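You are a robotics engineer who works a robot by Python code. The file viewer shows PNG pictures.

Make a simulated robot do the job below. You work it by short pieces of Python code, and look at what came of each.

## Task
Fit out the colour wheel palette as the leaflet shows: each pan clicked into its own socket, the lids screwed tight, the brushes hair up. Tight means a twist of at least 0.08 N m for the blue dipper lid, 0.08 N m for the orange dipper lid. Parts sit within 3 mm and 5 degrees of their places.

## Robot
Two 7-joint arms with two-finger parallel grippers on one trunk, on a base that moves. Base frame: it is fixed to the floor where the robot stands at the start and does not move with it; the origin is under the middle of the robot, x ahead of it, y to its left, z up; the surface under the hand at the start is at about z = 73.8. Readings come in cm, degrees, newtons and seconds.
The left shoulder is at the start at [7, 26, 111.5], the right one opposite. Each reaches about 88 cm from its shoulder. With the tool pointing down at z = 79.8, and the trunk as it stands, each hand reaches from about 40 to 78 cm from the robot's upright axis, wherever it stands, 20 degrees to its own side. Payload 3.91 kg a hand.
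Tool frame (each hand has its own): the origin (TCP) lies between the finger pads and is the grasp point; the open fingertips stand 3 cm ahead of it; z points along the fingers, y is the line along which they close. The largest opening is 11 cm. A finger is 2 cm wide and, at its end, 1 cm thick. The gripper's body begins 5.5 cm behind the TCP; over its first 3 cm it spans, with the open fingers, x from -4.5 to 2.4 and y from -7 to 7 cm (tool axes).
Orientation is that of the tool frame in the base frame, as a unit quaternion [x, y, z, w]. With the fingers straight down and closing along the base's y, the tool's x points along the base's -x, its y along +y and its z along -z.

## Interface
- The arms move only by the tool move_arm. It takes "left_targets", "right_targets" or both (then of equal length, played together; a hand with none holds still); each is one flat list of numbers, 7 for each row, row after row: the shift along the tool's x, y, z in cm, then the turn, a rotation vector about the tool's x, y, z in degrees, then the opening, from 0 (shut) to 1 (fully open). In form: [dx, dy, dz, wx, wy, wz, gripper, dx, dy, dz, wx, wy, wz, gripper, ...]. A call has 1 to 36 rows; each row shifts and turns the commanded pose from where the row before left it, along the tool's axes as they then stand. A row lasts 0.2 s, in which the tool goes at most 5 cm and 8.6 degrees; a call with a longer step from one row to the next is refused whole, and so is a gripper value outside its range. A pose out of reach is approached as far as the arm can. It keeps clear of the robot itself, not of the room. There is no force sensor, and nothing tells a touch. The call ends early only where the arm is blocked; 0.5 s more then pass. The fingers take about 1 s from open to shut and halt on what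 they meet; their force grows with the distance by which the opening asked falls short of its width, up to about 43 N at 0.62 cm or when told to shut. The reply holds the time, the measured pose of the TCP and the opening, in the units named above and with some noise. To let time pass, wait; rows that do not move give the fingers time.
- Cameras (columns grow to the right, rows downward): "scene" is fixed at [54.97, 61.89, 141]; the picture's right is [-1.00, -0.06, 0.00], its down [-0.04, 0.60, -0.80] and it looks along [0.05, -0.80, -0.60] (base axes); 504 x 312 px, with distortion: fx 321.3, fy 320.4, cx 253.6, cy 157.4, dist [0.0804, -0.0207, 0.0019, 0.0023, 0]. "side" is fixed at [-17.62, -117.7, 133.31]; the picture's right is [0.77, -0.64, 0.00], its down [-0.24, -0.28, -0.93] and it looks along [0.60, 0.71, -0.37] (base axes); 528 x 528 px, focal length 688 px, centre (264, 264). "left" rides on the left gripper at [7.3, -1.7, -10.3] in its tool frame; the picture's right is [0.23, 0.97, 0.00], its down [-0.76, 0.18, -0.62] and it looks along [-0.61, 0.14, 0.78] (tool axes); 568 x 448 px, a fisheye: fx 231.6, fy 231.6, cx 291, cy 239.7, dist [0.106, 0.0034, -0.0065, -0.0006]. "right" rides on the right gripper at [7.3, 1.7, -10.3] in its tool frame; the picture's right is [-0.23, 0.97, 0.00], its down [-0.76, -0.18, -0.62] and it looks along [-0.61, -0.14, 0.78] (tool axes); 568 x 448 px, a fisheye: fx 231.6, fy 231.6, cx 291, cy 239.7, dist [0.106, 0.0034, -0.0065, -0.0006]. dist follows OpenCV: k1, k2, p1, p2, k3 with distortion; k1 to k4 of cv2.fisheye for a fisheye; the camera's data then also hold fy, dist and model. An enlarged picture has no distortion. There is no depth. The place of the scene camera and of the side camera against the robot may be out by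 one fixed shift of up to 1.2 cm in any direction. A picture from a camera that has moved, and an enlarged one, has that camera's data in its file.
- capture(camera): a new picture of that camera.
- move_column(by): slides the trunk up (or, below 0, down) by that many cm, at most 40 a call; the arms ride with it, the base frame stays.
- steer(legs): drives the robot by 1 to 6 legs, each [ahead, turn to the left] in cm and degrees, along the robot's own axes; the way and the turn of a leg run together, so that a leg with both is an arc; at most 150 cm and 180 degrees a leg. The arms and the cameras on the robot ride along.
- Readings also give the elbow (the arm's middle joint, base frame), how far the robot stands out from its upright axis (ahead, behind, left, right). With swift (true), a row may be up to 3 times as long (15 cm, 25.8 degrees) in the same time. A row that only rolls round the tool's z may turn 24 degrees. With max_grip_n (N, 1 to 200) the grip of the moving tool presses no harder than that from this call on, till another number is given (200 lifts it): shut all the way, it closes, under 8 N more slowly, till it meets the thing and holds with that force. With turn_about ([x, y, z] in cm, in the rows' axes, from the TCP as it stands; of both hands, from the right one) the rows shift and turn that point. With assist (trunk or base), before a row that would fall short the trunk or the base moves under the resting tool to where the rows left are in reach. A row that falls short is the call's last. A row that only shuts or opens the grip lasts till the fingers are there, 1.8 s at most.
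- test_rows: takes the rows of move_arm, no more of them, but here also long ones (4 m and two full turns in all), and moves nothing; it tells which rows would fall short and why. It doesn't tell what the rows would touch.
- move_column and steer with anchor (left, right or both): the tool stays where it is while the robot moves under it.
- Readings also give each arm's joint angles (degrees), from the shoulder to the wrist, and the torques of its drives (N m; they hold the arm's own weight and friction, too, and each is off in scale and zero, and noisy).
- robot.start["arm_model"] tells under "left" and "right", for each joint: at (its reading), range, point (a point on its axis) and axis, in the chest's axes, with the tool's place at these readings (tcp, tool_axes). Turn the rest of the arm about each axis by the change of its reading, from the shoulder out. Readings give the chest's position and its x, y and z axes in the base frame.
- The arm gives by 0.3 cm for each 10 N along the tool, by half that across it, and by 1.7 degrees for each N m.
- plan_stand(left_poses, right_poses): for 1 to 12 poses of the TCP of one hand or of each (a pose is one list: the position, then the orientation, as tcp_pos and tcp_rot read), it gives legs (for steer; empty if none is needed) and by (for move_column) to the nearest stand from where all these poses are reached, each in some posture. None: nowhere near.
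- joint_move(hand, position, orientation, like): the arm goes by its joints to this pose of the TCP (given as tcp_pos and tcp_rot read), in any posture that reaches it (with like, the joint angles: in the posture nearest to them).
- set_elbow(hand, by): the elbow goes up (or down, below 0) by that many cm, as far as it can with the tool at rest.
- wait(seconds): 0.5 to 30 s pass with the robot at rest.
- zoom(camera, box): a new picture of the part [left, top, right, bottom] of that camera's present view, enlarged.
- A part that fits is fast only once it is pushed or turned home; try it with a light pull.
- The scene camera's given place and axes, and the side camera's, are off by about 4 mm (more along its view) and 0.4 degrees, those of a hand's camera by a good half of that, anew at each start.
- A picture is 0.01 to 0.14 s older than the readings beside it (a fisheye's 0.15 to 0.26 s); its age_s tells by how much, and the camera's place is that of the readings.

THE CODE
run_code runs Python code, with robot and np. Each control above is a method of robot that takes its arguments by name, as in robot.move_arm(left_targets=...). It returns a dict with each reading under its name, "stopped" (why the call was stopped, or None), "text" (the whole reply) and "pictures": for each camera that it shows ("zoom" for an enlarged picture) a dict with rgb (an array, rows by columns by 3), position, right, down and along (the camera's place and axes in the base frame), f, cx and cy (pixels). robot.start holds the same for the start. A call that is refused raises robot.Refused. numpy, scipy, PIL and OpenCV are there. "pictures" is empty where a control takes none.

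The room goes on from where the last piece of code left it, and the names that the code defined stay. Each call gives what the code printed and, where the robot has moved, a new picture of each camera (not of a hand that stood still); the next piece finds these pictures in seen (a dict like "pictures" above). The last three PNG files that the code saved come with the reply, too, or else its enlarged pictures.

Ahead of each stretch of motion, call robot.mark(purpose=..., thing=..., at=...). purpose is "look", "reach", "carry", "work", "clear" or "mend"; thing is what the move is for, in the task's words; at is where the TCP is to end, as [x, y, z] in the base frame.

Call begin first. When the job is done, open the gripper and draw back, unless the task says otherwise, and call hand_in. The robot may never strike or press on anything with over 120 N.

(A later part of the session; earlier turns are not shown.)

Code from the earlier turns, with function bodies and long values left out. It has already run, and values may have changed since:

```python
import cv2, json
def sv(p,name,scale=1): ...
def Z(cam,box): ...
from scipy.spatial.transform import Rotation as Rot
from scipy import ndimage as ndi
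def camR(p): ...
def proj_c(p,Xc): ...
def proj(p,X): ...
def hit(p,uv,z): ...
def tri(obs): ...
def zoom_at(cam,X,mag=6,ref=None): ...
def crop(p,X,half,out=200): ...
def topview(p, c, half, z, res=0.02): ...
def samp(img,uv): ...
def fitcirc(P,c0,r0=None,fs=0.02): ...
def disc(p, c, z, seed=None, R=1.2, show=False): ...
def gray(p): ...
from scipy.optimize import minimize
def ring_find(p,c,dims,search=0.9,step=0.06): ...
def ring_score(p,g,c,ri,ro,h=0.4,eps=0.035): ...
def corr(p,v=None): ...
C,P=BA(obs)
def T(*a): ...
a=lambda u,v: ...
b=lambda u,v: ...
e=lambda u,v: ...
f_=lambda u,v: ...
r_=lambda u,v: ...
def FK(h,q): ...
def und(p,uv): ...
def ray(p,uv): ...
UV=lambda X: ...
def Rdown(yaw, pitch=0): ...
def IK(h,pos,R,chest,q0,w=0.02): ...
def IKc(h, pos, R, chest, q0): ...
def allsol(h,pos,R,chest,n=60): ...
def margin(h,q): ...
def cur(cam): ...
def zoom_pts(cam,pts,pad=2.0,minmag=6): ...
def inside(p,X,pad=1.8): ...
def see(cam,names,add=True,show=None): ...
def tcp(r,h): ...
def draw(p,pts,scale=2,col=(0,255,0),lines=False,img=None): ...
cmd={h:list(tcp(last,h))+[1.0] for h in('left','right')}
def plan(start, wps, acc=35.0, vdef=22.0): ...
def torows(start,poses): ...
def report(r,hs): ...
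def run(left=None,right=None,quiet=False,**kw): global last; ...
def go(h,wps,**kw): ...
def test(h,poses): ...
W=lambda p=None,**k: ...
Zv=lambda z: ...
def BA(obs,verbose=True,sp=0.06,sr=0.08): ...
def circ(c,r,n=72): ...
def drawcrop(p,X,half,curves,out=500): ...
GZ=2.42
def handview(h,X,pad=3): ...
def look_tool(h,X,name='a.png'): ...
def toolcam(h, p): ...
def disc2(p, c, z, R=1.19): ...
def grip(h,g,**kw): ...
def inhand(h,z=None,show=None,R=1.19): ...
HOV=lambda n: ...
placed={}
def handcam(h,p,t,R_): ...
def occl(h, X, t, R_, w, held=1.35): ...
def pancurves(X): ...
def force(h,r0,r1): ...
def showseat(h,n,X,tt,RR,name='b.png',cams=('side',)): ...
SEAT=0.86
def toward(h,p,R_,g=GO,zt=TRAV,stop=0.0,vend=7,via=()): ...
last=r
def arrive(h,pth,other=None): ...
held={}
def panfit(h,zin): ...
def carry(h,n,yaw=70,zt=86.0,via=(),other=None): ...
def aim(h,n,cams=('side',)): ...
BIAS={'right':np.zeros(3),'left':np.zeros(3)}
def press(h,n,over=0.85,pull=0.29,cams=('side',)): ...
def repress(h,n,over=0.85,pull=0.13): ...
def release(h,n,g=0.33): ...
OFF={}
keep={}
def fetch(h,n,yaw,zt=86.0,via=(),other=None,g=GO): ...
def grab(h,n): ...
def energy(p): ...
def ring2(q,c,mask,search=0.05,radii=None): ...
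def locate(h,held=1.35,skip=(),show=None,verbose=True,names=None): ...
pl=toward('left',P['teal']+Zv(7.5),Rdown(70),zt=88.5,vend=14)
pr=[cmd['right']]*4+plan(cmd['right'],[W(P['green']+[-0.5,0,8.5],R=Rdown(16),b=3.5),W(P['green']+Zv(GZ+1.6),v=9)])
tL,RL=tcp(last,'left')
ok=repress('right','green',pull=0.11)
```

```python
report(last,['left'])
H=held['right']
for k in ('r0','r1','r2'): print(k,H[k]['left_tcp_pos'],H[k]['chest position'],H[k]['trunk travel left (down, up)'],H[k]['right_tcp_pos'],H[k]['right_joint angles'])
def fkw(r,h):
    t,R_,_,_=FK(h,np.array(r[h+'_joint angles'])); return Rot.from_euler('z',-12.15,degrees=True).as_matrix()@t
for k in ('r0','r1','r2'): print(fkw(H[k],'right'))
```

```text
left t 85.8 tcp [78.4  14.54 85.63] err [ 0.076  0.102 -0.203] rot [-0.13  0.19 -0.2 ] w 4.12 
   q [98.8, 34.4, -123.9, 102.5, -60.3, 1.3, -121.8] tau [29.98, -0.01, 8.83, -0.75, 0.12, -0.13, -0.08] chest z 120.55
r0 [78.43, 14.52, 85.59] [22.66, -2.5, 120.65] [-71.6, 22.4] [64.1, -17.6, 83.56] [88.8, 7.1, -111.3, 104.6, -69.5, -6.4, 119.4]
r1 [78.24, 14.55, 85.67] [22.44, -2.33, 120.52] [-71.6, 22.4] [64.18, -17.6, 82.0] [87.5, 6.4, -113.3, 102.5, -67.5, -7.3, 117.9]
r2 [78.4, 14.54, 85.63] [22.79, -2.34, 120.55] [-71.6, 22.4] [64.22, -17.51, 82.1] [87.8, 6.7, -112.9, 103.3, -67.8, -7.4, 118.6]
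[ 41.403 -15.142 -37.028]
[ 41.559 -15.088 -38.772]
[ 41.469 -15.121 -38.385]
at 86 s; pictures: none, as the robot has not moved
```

```python
def sidepic(X,cam='side'):
    p=zoom_pts(cam,np.array(X,float),pad=1); return corr(p)
def handshift(h,pa_,pb_,t,R_,w,guess):
    # image shift of the fingers and palm between two side pictures, in cm (right, down)
    m=np.zeros(pa_['rgb'].shape[:2],np.uint8)
    for s_ in(-1,1):
        box=np.array([[x,s_*(w/2+y),z] for x in(-.9,.9) for y in(0.15,0.9) for z in(-5.5,2.0)])@R_.T+t
        cv2.fillConvexPoly(m,cv2.convexHull(proj(pa_,box).astype(np.int32)),1)
    box=np.array([[x,y,z] for x in(-2,2) for y in(-5,5) for z in(-5.8,-7.5)])@R_.T+t
    cv2.fillConvexPoly(m,cv2.convexHull(proj(pa_,box).astype(np.int32)),1)
    hp=lambda p:(lambda g:cv2.GaussianBlur(g,(0,0),0.8)-cv2.GaussianBlur(g,(0,0),4))(gray(p))
    A_,B_=hp(pa_),hp(pb_); yy,xx=np.nonzero(m); a_=A_[yy,xx]
    g0=proj(pa_,t+guess)[0]-proj(pa_,t)[0]
    def sc(d):
        b_=ndi.map_coordinates(B_,[yy+d[1],xx+d[0]],order=1); return -(a_@b_)/np.sqrt((a_@a_)*(b_@b_)+1e-9)
    s0,d0=min((sc(g0+[i,j]),tuple(g0+[i,j])) for i in range(-5,6) for j in range(-14,15))
    o=minimize(sc,d0,method='Nelder-Mead',options=dict(xatol=0.02,initial_simplex=np.array(d0)+np.array([[0,0],[.5,0],[0,.5]])))
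    J=(proj(pa_,t+Zv(-5)+Zv(5)+guess+Zv(1))[0]-proj(pa_,t+guess)[0])
    return guess[2]+(o.x-g0)[1]/J[1],round(-o.fun,2)
def press(h,n,over=0.75,pull=0.08,cams=('side',)):
    H=held[h]; d=H['d']; p0=cmd[h][0].copy(); w=last[h+'_grip_width']
    robot.mark(purpose='work',thing=n+' pan',at=(P['S'+n]+Zv(SEAT+H['zin'])).tolist())
    Xs=P['S'+n]+Zv(6.0); s0=sidepic(Xs); t0_=p0+H['off']; R_=cmd[h][1]
    pth=plan(cmd[h],[W(p0+[d[0],d[1],-0.2],v=2,b=0.1),W(p0+d-Zv(over),v=2.0)])
    r1=run(**{h:pth+[pth[-1]]}); z1=r1[h+'_tcp_pos'][2]; print('   press force',force(h,H['r0'],r1))
    t1,R1,res=locate(h,skip=[n]); X=t1+R1@np.array([-H['x'],0,H['zin']]); print('   pressed: pan-seat',X-P['S'+n]-Zv(SEAT))
    s1=sidepic(Xs); dz,ncc=handshift(h,s0,s1,t0_,R_,w,d.copy()); print('   went down by: side',round(dz,3),ncc,'hand cam',round(t1[2]-t0_[2],3),'planned',round(d[2],3))
    H.update(t1=t1,r1=r1)
    if dz-d[2]>0.2:
        showseat(h,n,X,t1,R1,cams=cams); print('NOT IN'); H['t2']=t1; return False
    if ncc<0.6: dz=t1[2]-t0_[2]
    zn=p0[2]+dz
    pth=plan(cmd[h],[W([cmd[h][0][0],cmd[h][0][1],zn-0.12],v=2.5),W([cmd[h][0][0],cmd[h][0][1],zn+pull],v=0.6)])
    r2=run(**{h:pth+[pth[-1]]*3}); print('   pull force',force(h,H['r0'],r2))
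    s2=sidepic(Xs); up_,ncc=handshift(h,s1,s2,t0_+d,R_,w,np.zeros(3))
    t2,R2,res=locate(h,skip=[n]); print('   moved under pull',t2-t1,'side',round(up_,3),ncc,'reading',round(r2[h+'_tcp_pos'][2]-z1,2))
    H.update(t2=t2,r2=r2,s2=s2,Xs=Xs)
    showseat(h,n,P['S'+n]+Zv(0.9),t2,R2,cams=cams)
    return up_<0.05
def release(h,n,g=0.33):
    robot.mark(purpose='clear',thing=n+' pan',at=(cmd[h][0]+Zv(5)).tolist())
    H=held[h]; r=grip(h,g,quiet=True)
    t3,R3,res=locate(h,held=0,skip=[n],verbose=False)
    s3=sidepic(H['Xs'])
    # palm only: the fingers have moved
    m=handshift(h,H['s2'],s3,H['t2']-Zv(0),cmd[h][1],-400,np.zeros(3)) if False else None
    print('   sprang by',t3-H['t2'],'palm',palmshift(H['s2'],s3,H['t2'],cmd[h][1]),'cam-cmd',t3-cmd[h][0])
    placed[n]=P['S'+n]+Zv(0.86)
    q=handcam(h,zoom_pts(h,placed[n],pad=2),t3,R3); c,rr,med,fr,col=disc(q,placed[n],placed[n][2],seed=1); print('   pan off its socket by',(c-placed[n])[:2],round(rr,3))
    OFF[h]=t3-cmd[h][0]
    showseat(h,n,P['S'+n]+Zv(0.9),t3,R3)
def palmshift(pa_,pb_,t,R_):
    m=np.zeros(pa_['rgb'].shape[:2],np.uint8)
    box=np.array([[x,y,z] for x in(-2,2) for y in(-6,6) for z in(-6.6,-8.5)])@R_.T+t
    cv2.fillConvexPoly(m,cv2.convexHull(proj(pa_,box).astype(np.int32)),1)
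    hp=lambda p:(lambda g:cv2.GaussianBlur(g,(0,0),0.8)-cv2.GaussianBlur(g,(0,0),4))(gray(p))
    A_,B_=hp(pa_),hp(pb_); yy,xx=np.nonzero(m); a_=A_[yy,xx]
    if len(yy)<200: return None
    def sc(d):
        b_=ndi.map_coordinates(B_,[yy+d[1],xx+d[0]],order=1); return -(a_@b_)/np.sqrt((a_@a_)*(b_@b_)+1e-9)
    s0,d0=min((sc([i,j]),(i,j)) for i in range(-6,7) for j in range(-10,11))
    o=minimize(sc,d0,method='Nelder-Mead',options=dict(xatol=0.02,initial_simplex=np.array(d0)+np.array([[0,0],[.5,0],[0,.5]])))
    J=proj(pa_,t+Zv(8))[0]-proj(pa_,t+Zv(7))[0]
    return round(o.x[1]/J[1],3),round(-o.fun,2)
held['right']['zin']-=0.1
ok=repress('right','green',over=0.7,pull=0.08); print(ok)
if ok: release('right','green')
```

```text
right t 86.9 tcp [ 64.14 -17.54  83.29] err [-0.082  0.048 -0.022] rot [ 0.    0.   -0.08] w 2.46 
   q [89.0, 6.9, -112.0, 104.4, -68.7, -6.3, 119.4] tau [20.68, -0.3, 8.89, 0.28, -0.2, 0.2, -0.01] chest z 120.55
locate [ 0.027  0.066 -0.018  0.001  0.009  0.008] {'blue': 0.1, 'teal': 0.1}
x in hand -0.02 [ 0.005 -0.03  -0.06 ] to go [-0.02   0.018 -1.474] cam-cmd [-0.056  0.114 -0.041]
right t 88.6 tcp [ 63.98 -17.64  81.99] err [-0.223 -0.07   0.851] rot [-0.1  -0.05  0.03] w 2.46 
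   q [87.2, 6.6, -112.8, 102.7, -68.0, -7.7, 118.0] tau [13.42, -0.71, 4.99, -0.28, 0.65, -0.12, -0.12] chest z 120.62
   press force [  1.373   2.288 -20.505]
locate [ 0.083  0.156 -0.074  0.001  0.035  0.02 ] {'blue': 0.4, 'teal': 0.5}
   pressed: pan-seat [-0.083 -0.032  0.118]
   went down by: side -1.518 0.87 hand cam -1.356 planned -1.474
right t 90.3 tcp [ 63.99 -17.64  81.99] err [-0.213 -0.07   0.116] rot [0.05 0.15 0.03] w 2.46 
   q [87.2, 6.8, -112.6, 103.0, -68.2, -7.6, 118.2] tau [20.37, -0.42, 8.77, -0.16, -0.08, 0.04, -0.06] chest z 120.63
   pull force [ 1.208  0.55  -1.968]
locate [ 0.089  0.151 -0.063  0.001  0.031  0.013] {'blue': 0.3, 'teal': 0.4}
   moved under pull [ 0.016 -0.004  0.011] side 0.006 0.96 reading 0.0
True
   sprang by [ 0.011 -0.001  0.009] palm (np.float64(0.001), np.float64(0.99)) cam-cmd [-0.114  0.081  0.062]
   pan off its socket by [-0.015  0.032] 1.224
at 91 s; pictures: scene, right, side, b.png
```

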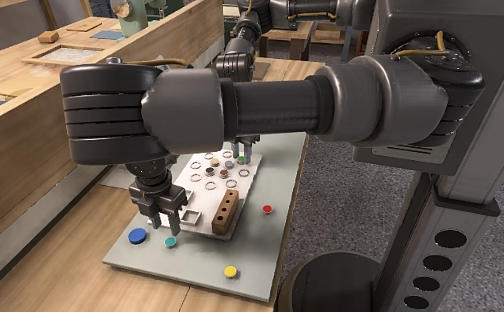

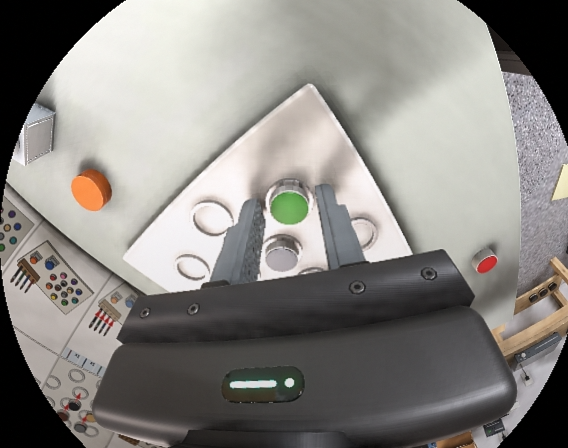

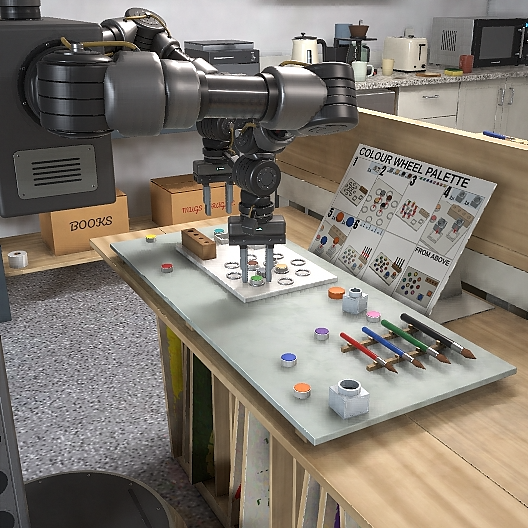

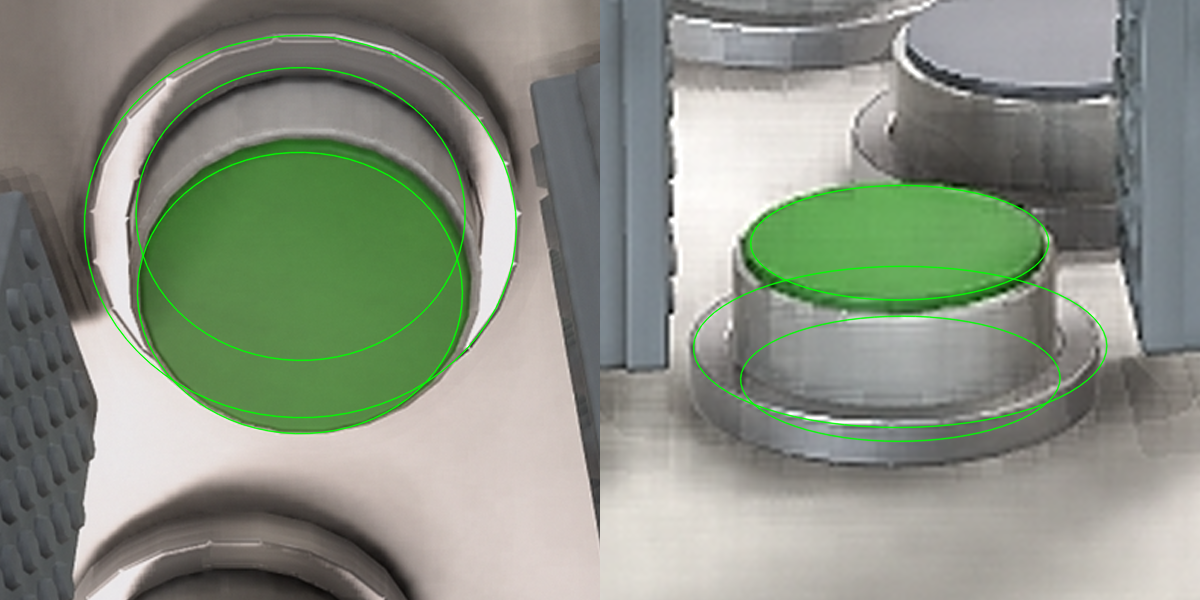

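```python
H=held['right']; robot.mark(purpose='work',thing='green pan',at=cmd['right'][0].tolist())
s_a=sidepic(H['Xs'])
c0=cmd['right']
r2=run(right=[[c0[0],c0[1],0.0],[c0[0]+Zv(0.04),c0[1],0.0],[c0[0]+Zv(0.08),c0[1],0.0]]+[[c0[0]+Zv(0.08),c0[1],0.0]]*3)
s_b=sidepic(H['Xs']); print(palmshift(s_a,s_b,H['t2'],c0[1]),force('right',H['r0'],r2))
t2,R2,res=locate('right',skip=['green']); showseat('right','green',P['Sgreen']+Zv(0.9),t2,R2)
H.update(t2=t2,r2=r2,s2=s_b)
```

```text
right t 92.9 tcp [ 64.17 -17.47  82.15] err [-0.033  0.1    0.196] rot [-0.11  0.2   0.03] w 2.44 
   q [87.3, 6.7, -112.5, 103.0, -68.3, -7.5, 118.2] tau [20.68, 0.34, 8.47, 0.39, -0.11, 0.2, -0.14] chest z 120.64
(np.float64(0.112), np.float64(0.86)) [-0.211 -1.024 -0.05 ]
locate [-0.073  0.021 -0.099  0.002  0.027  0.009] {'blue': 0.3, 'teal': 0.2}
at 93 s; pictures: scene, right, side, b.png
```

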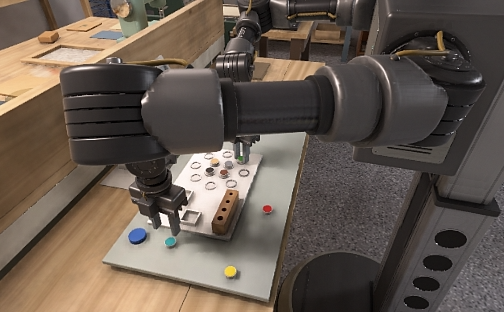

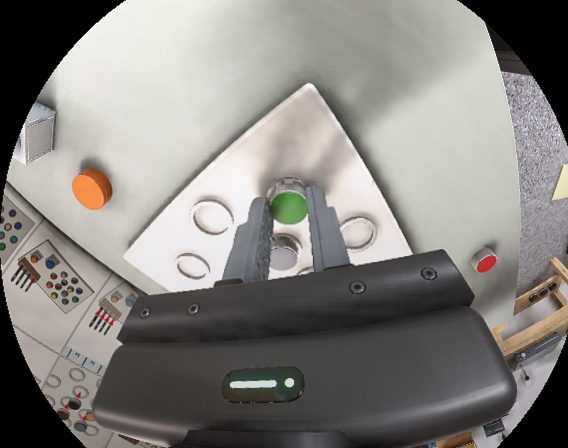

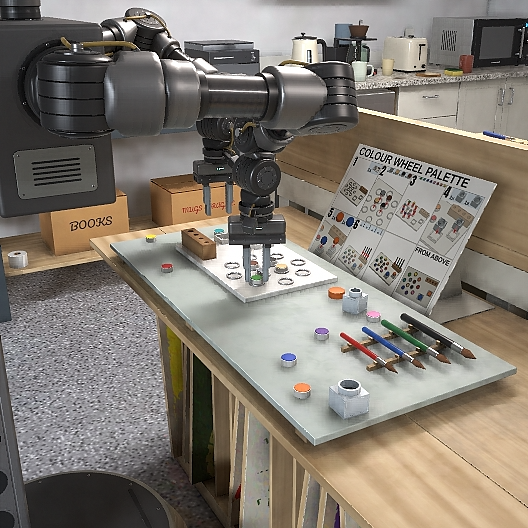

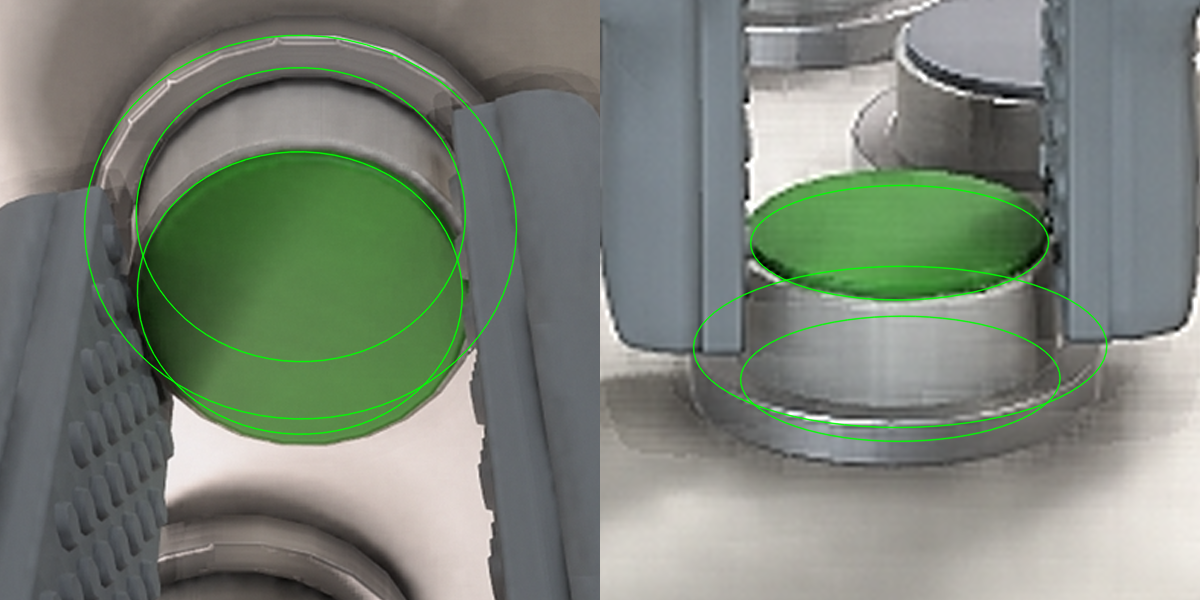

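```python
H=held['right']; robot.mark(purpose='work',thing='green pan',at=(P['Sgreen']+Zv(SEAT+H['zin'])).tolist())
pn=cmd['right'][0]-Zv(0.112); s_seat=s_a
pth=plan(cmd['right'],[W(pn+Zv(1.7),v=4)]); arrive('right',pth)
s_up=sidepic(H['Xs']); print('up by',handshift('right',s_b,s_up,H['t2'],cmd['right'][1],2.44,Zv(1.588)))
H['r0']=last
pth=plan(cmd['right'],[W(pn-Zv(0.9),v=2.0)]); r1=run(right=pth+[pth[-1]]*2); print(force('right',H['r0'],r1))
s1=sidepic(H['Xs']); print('pressed vs seat',palmshift(s_seat,s1,H['t2'],cmd['right'][1]))
t1,R1,res=locate('right',skip=['green']); showseat('right','green',P['Sgreen']+Zv(0.9),t1,R1)
```

```text
right t 94.1 tcp [ 64.2  -17.48  83.47] err [-0.003  0.09  -0.072] rot [-0.11  0.2   0.03] w 2.44 
   q [88.8, 7.0, -111.3, 104.5, -69.4, -6.3, 119.5] tau [19.95, 0.33, 9.09, 0.28, -0.15, 0.1, -0.05] chest z 120.64
up by (np.float64(1.6038560076725787), np.float64(0.87))
right t 96.2 tcp [ 64.13 -17.47  81.88] err [-0.073  0.1    0.938] rot [0.   0.   0.03] w 2.44 
   q [87.3, 6.5, -113.2, 102.5, -67.5, -7.6, 117.8] tau [11.41, -1.81, 4.12, -0.81, 0.99, -0.1, -0.01] chest z 120.71
[  2.494   4.542 -25.845]
pressed vs seat (np.float64(-0.02), np.float64(0.96))
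locate [-0.016  0.017  0.013  0.001 -0.005  0.013] {'blue': 0.2, 'teal': 0.2}
at 96 s; pictures: scene, side, b.png
```

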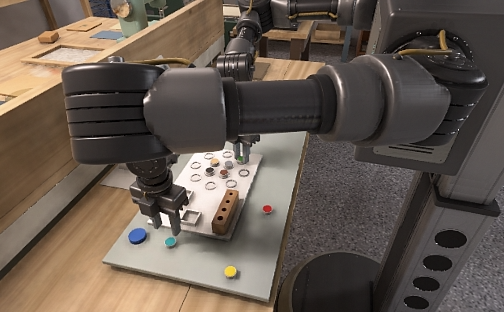

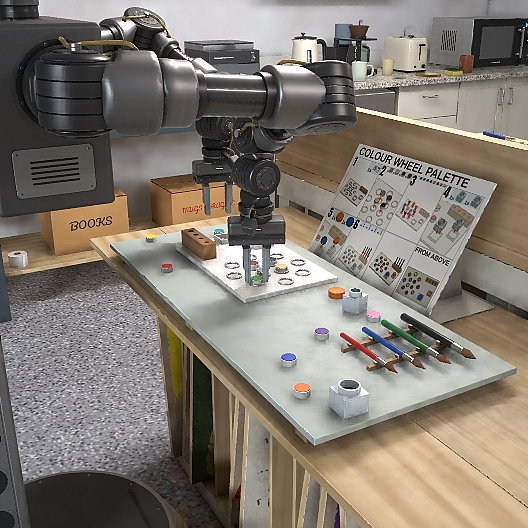

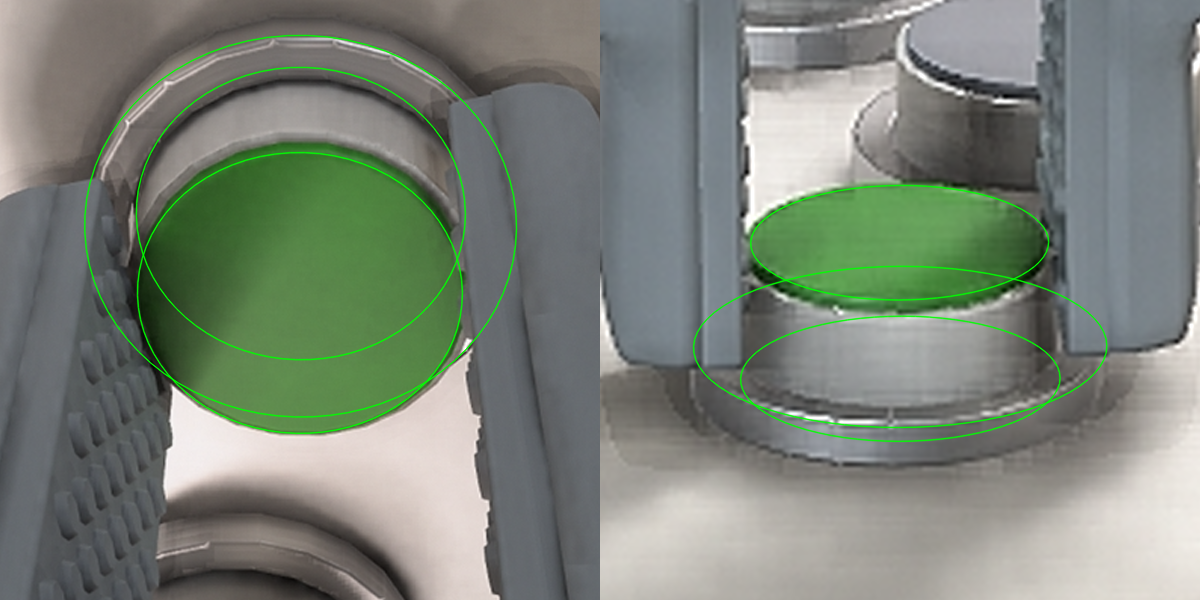

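```python
pth=plan(cmd['right'],[W(pn-Zv(0.12),v=2.5),W(pn+Zv(0.08),v=0.6)]); r2=run(right=pth+[pth[-1]]*3); print(force('right',H['r0'],r2))
s2=sidepic(H['Xs']); print('pulled vs seat',palmshift(s_seat,s2,H['t2'],cmd['right'][1]))
t2,R2,res=locate('right',skip=['green']); showseat('right','green',P['Sgreen']+Zv(0.9),t2,R2); print(t2-t1)
H.update(t1=t1,t2=t2,r2=r2,s2=s2)
```

```text
right t 97.9 tcp [ 64.14 -17.47  81.89] err [-0.063  0.1   -0.032] rot [-0.05  0.1   0.03] w 2.44 
   q [87.4, 6.5, -113.0, 102.9, -67.8, -7.6, 118.2] tau [21.67, -0.12, 9.57, -0.09, -0.15, 0.0, -0.03] chest z 120.65
[1.119 0.199 2.849]
pulled vs seat (np.float64(-0.0), np.float64(0.99))
locate [-0.014  0.024 -0.018  0.001  0.006  0.009] {'blue': 0.1, 'teal': 0.1}
[ 0.012  0.008 -0.02 ]
at 98 s; pictures: scene, side, b.png
```

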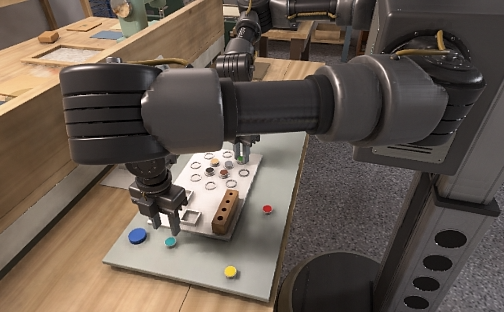

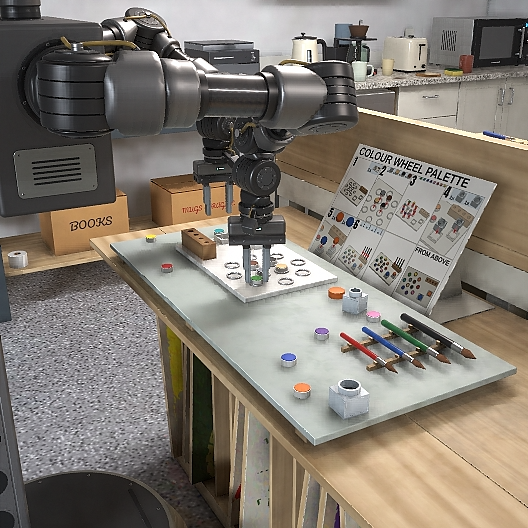

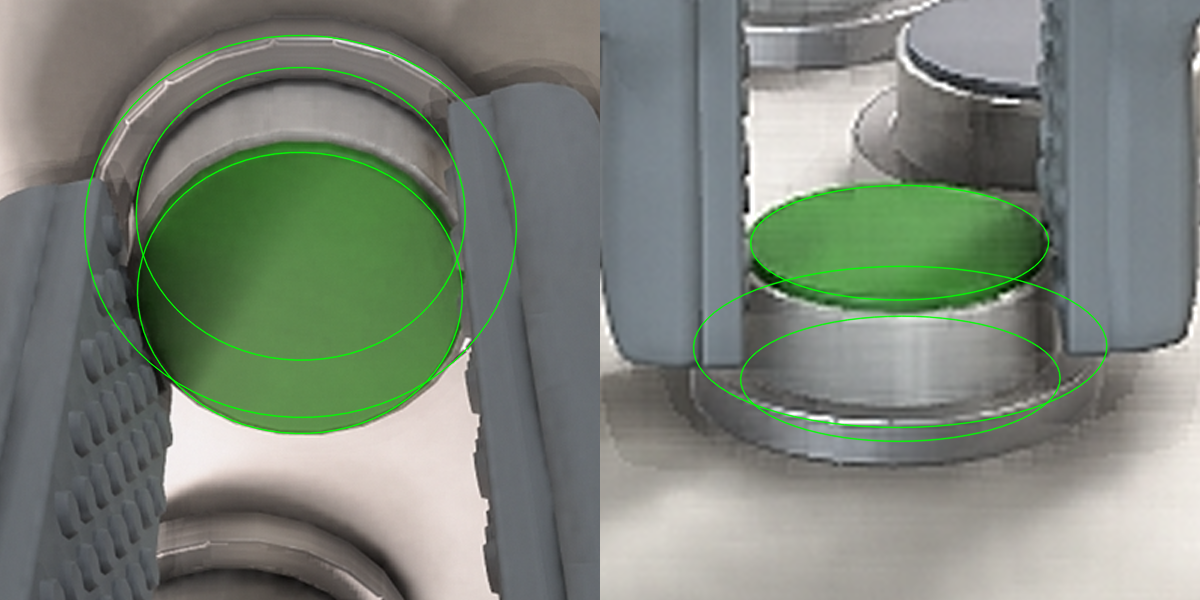

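```python
del placed['green']
release('right','green')
```

```text
sprang by [ 0.013 -0.     0.15 ] palm (np.float64(0.12), np.float64(0.85)) cam-cmd [-0.064  0.124  0.1  ]
   pan off its socket by [-0.009  0.037] 1.225
at 99 s; pictures: scene, right, side, b.png
```

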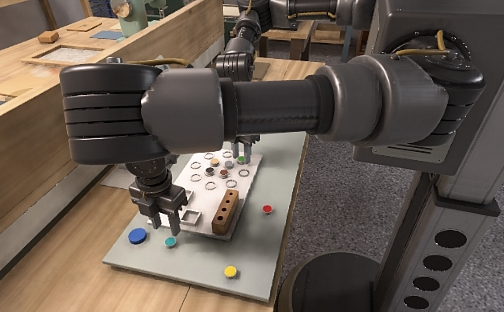

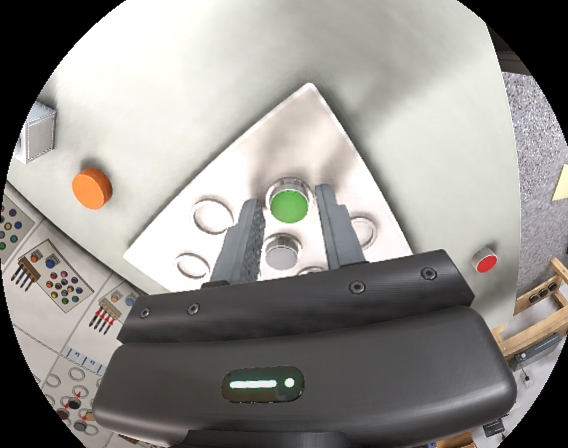

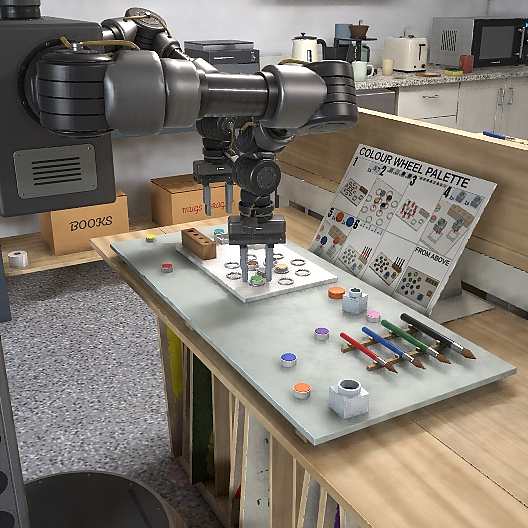

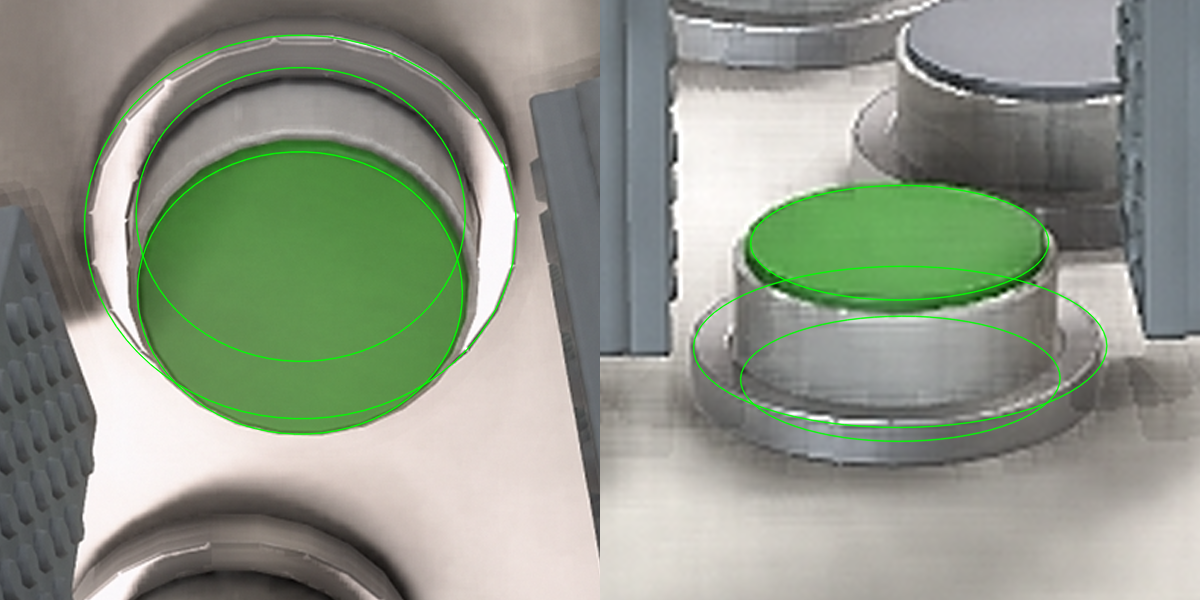

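```python
pr=toward('right',P['blue']+Zv(7.5),Rdown(70),zt=86.5,vend=14)
robot.mark(purpose='reach',thing='teal pan',at=(P['teal']+Zv(GZ)).tolist())
pl=[cmd['left']]*5+plan(cmd['left'],[W(P['teal']+Zv(GZ+1.6+0.16),v=9)])
print(test('right',pr))
arrive('left',pl,pr)
grab('left','teal')
carry('left','teal',yaw=70,zt=86.5)
```

```text
every row is in reach
left t 101.6 tcp [78.25 14.26 82.5 ] err [-0.074 -0.178 -0.013] rot [-0.13  0.19 -0.2 ] w 4.12 
   q [94.4, 33.3, -124.7, 99.4, -57.6, -1.2, -123.5] tau [31.35, 0.82, 8.52, -0.19, 0.0, -0.05, -0.09] chest z 120.97
right t 101.6 tcp [ 48.78 -44.2   86.02] err [0.004 0.029 0.187] rot [-0.38  0.15  0.05] w 4.01 
   q [94.1, 57.8, -119.1, 134.8, -70.0, -16.1, 81.3] tau [13.19, -0.23, 7.68, 1.06, -0.09, 0.17, -0.08] chest z 120.97
pan in tool [ 0.095  0.005 -4.167] 1.209 0.89 [ 51. 135. 137.]
left t 103.4 tcp [78.39 14.44 80.74] err [ 0.038 -0.089 -0.025] rot [-0.13  0.19 -0.2 ] w 2.4 
   q [92.3, 32.9, -125.1, 97.5, -56.3, -2.1, -124.7] tau [31.1, 1.41, 8.51, -0.16, 0.01, -0.07, -0.11] chest z 120.97
zin 2.413701084718567
x in hand -0.085 [-0.07  -0.095 -0.14 ]
left t 106.7 tcp [ 69.26 -20.66  82.76] err [ 0.096 -0.018 -0.138] rot [-0.04  0.25 -0.2 ] w 2.4 
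   q [89.2, -16.5, -116.9, 68.3, -64.7, 9.0, -101.1] tau [32.19, 1.48, 8.1, -0.72, 0.06, -0.14, -0.04] chest z 120.55
locate [-0.02   0.082 -0.073 -0.002 -0.019  0.03 ] {'blue': 0.3, 'green': 0.3}
x in hand -0.08 [-0.075 -0.095 -0.135] to go [-0.069 -0.069 -0.784] cam-cmd [ 0.076  0.064 -0.211]
at 107 s; pictures: scene, right, left, side, b.png
```

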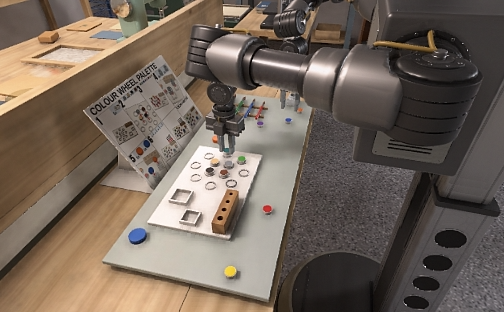

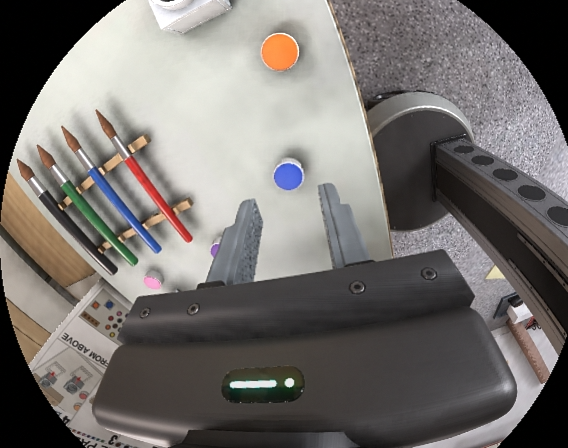

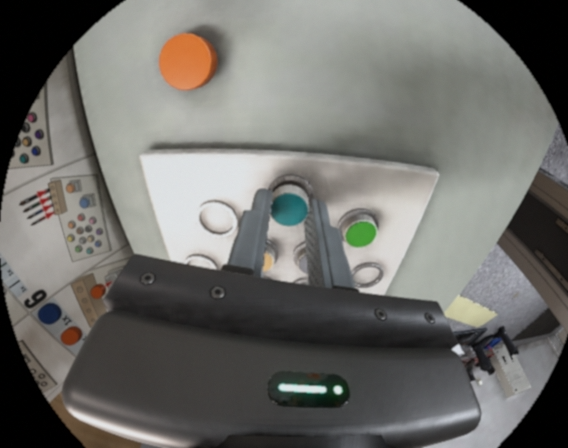

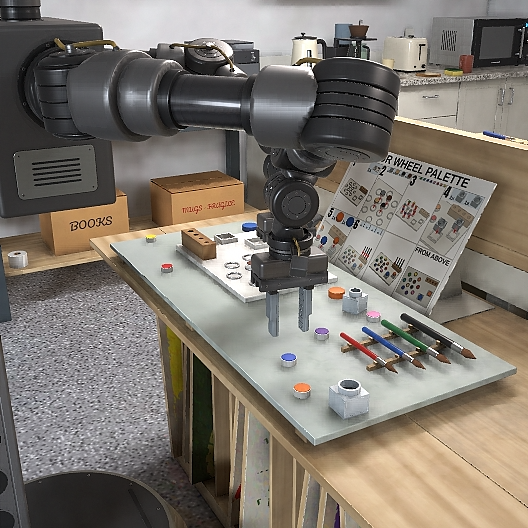

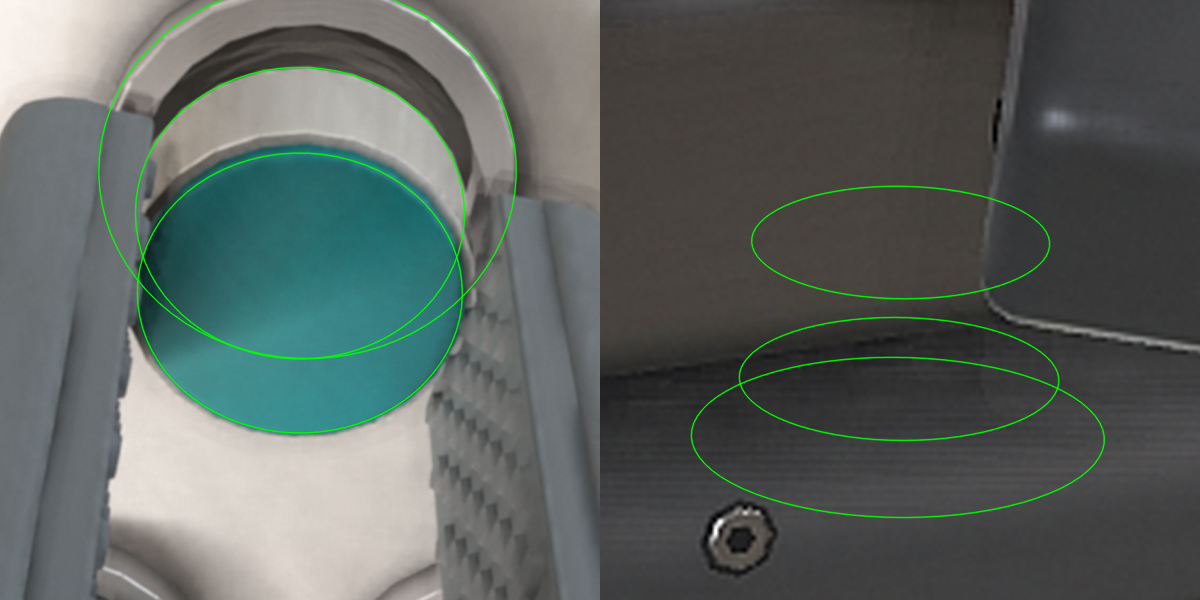

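```python
TRK=['scene']
def sidepic(X,cam=None):
    cam=cam or TRK[0]
    p=zoom_pts(cam,np.array(X,float),pad=1); return corr(p)
def showseat(h,n,X,tt,RR,name='b.png',cams=None):
    q=handcam(h,zoom_pts(h,X,pad=2.4),tt,RR); cs=pancurves(X)[:2]+[circ(P['S'+n],1.655)]
    sv(np.hstack([drawcrop(q,X,2.2,cs,520)]+[drawcrop(corr(zoom_pts(c,X)),X-Zv(.5),2.4,cs,520) for c in ('side','scene')]),name)
aim('left','teal')
sv(sidepic(P['Steal']+Zv(6)),'a.png')
```

```text
locate [-0.02   0.082 -0.073 -0.002 -0.019  0.03 ] {'blue': 0.3, 'green': 0.3}
x in hand -0.08 [-0.075 -0.095 -0.135] to go [-0.069 -0.069 -0.784] cam-cmd [ 0.076  0.064 -0.211]
at 107 s; pictures: b.png, a.png
```

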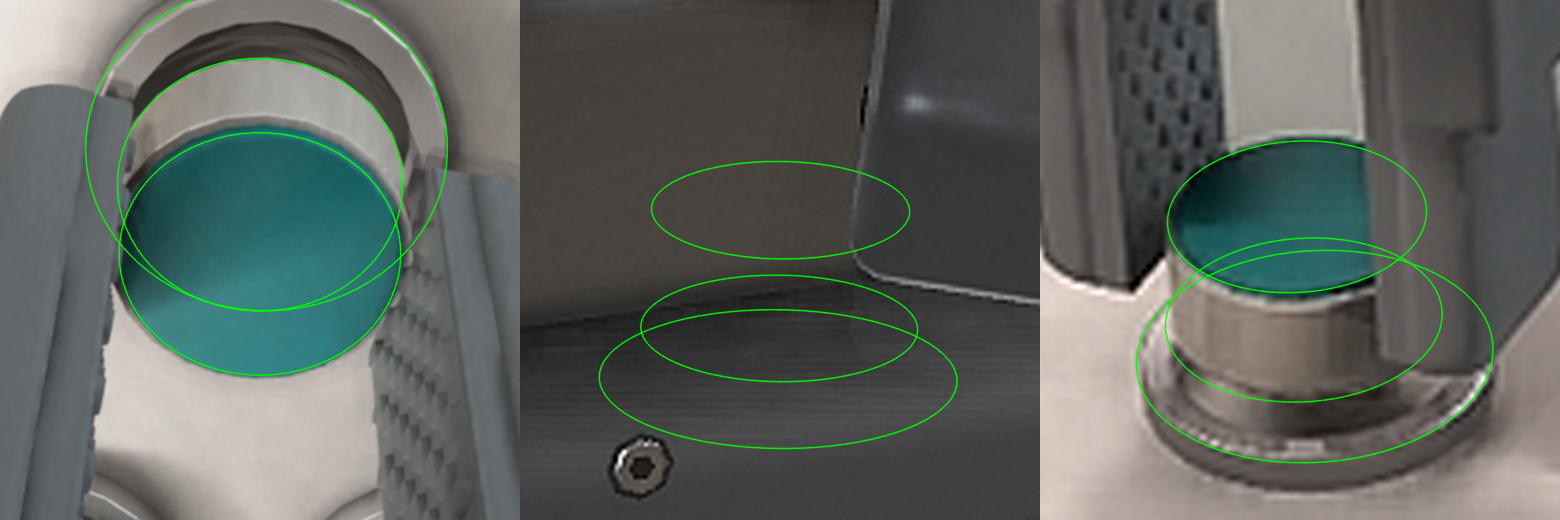

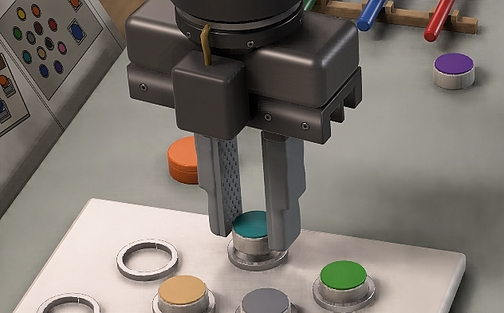

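```python
held['left']['d']+=np.array([0,0.02,-0.04])
ok=press('left','teal',over=0.8,pull=0.11); print(ok)
if ok: release('left','teal')
```

```text
left t 108.0 tcp [ 69.15 -20.75  81.9 ] err [ 0.055 -0.058  0.626] rot [ 0.03  0.16 -0.11] w 2.4 
   q [88.2, -17.0, -117.7, 66.7, -64.1, 9.1, -101.8] tau [19.79, -0.31, 3.78, -0.47, 0.68, -0.44, -0.03] chest z 120.57
   press force [  1.016  -5.907 -30.777]
locate [-0.     0.079  0.022  0.002 -0.002  0.003] {'blue': 0.0}
   pressed: pan-seat [-0.019 -0.02   0.019]
   went down by: side -0.857 0.96 hand cam -0.765 planned -0.824
left t 109.7 tcp [ 69.14 -20.75  81.9 ] err [ 0.045 -0.058 -0.251] rot [ 0.03  0.16 -0.11] w 2.4 
   q [88.4, -16.8, -117.5, 67.6, -64.3, 8.7, -101.3] tau [31.74, -0.93, 9.37, -0.67, 0.24, 0.37, -0.06] chest z 120.57
   pull force [-2.36  -2.595  0.607]
locate [ 0.009  0.076  0.023  0.002 -0.003  0.003] {'blue': 0.0}
   moved under pull [-0.    -0.003  0.001] side 0.012 1.0 reading 0.0
True
   sprang by [-0.029 -0.056  0.027] palm (np.float64(0.041), np.float64(0.99)) cam-cmd [ 0.025 -0.038 -0.201]
   pan off its socket by [-0.023 -0.093] 1.225
at 111 s; pictures: scene, left, side, b.png
```

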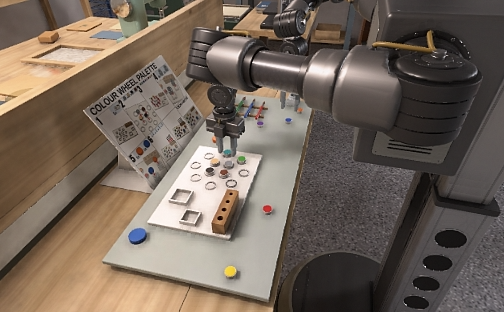

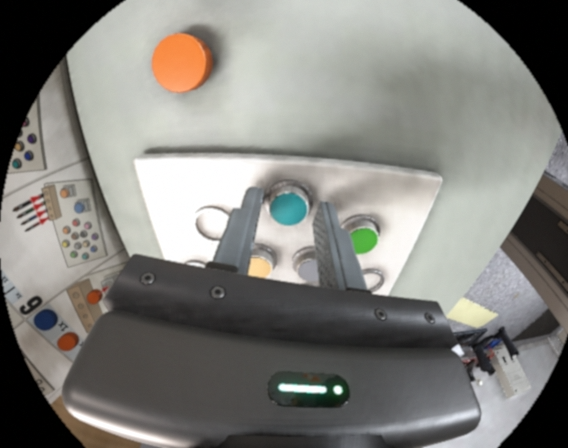

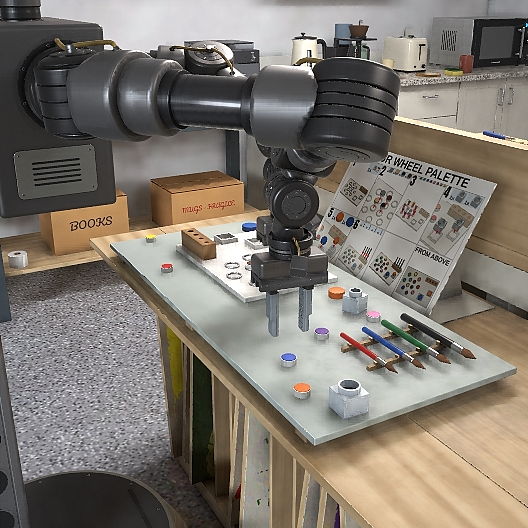

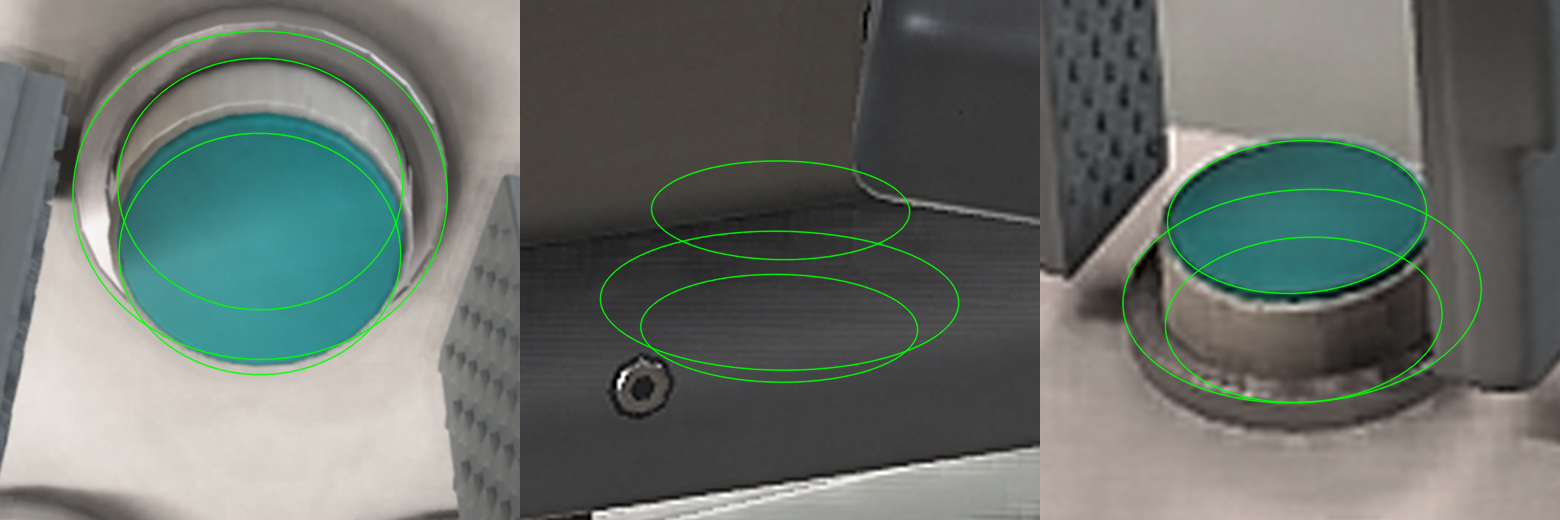

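```python
TRK[0]='side'
pl=toward('left',P['red']+Zv(8),Rdown(70),zt=88.5,vend=14)
robot.mark(purpose='reach',thing='blue pan',at=(P['blue']+Zv(GZ)).tolist())
pr=[cmd['right']]*5+plan(cmd['right'],[W(P['blue']+Zv(GZ+1.5),v=9)])
tx=test('left',pl); print(tx); assert tx.startswith('every')
arrive('right',pr,pl)
grab('right','blue')
carry('right','blue',yaw=70,zt=86.0)
```

```text
every row is in reach
left t 113.5 tcp [55.5   2.44 85.9 ] err [ 0.049 -0.064 -0.433] rot [ 0.07 -0.09 -0.2 ] w 4.0 
   q [92.8, 7.7, -116.5, 137.1, -69.7, -16.9, -62.2] tau [26.52, 0.76, 7.29, 0.99, 0.09, -0.04, -0.09] chest z 120.57
right t 113.5 tcp [ 48.74 -44.25  82.27] err [-0.036 -0.021  0.017] rot [-0.38  0.15  0.05] w 4.01 
   q [89.9, 56.6, -122.2, 130.8, -64.8, -20.4, 77.4] tau [13.34, 0.27, 7.37, 1.53, -0.16, 0.2, -0.04] chest z 120.57
pan in tool [ 0.024 -0.18  -3.937] 1.213 0.98 [ 70.  86. 168.]
right t 115.2 tcp [ 49.   -44.21  80.83] err [0.046 0.058 0.095] rot [-0.12 -0.23 -0.04] w 2.41 
   q [87.4, 56.1, -122.1, 128.9, -62.9, -22.2, 75.6] tau [14.49, 0.74, 7.38, 1.57, -0.22, 0.17, -0.08] chest z 120.57
zin 2.4587010847185686
x in hand -0.14 [-0.115 -0.155 -0.19 ]
right t 118.3 tcp [ 74.94 -19.44  82.66] err [-0.091  0.05  -0.163] rot [-0.16  0.03  0.05] w 2.41 
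   q [89.4, 2.8, -114.0, 77.1, -66.5, 4.6, 83.1] tau [23.11, 0.37, 8.83, -0.9, -0.13, 0.11, -0.1] chest z 120.05
locate [-0.084  0.069 -0.041 -0.04  -0.017  0.057] {'teal': 0.9, 'green': 0.6, 'yellow': 0.5}
x in hand -0.135 [-0.12  -0.155 -0.19 ] to go [ 0.171 -0.002 -0.671] cam-cmd [-0.175  0.119 -0.204]
at 118 s; pictures: scene, right, left, side, b.png
```

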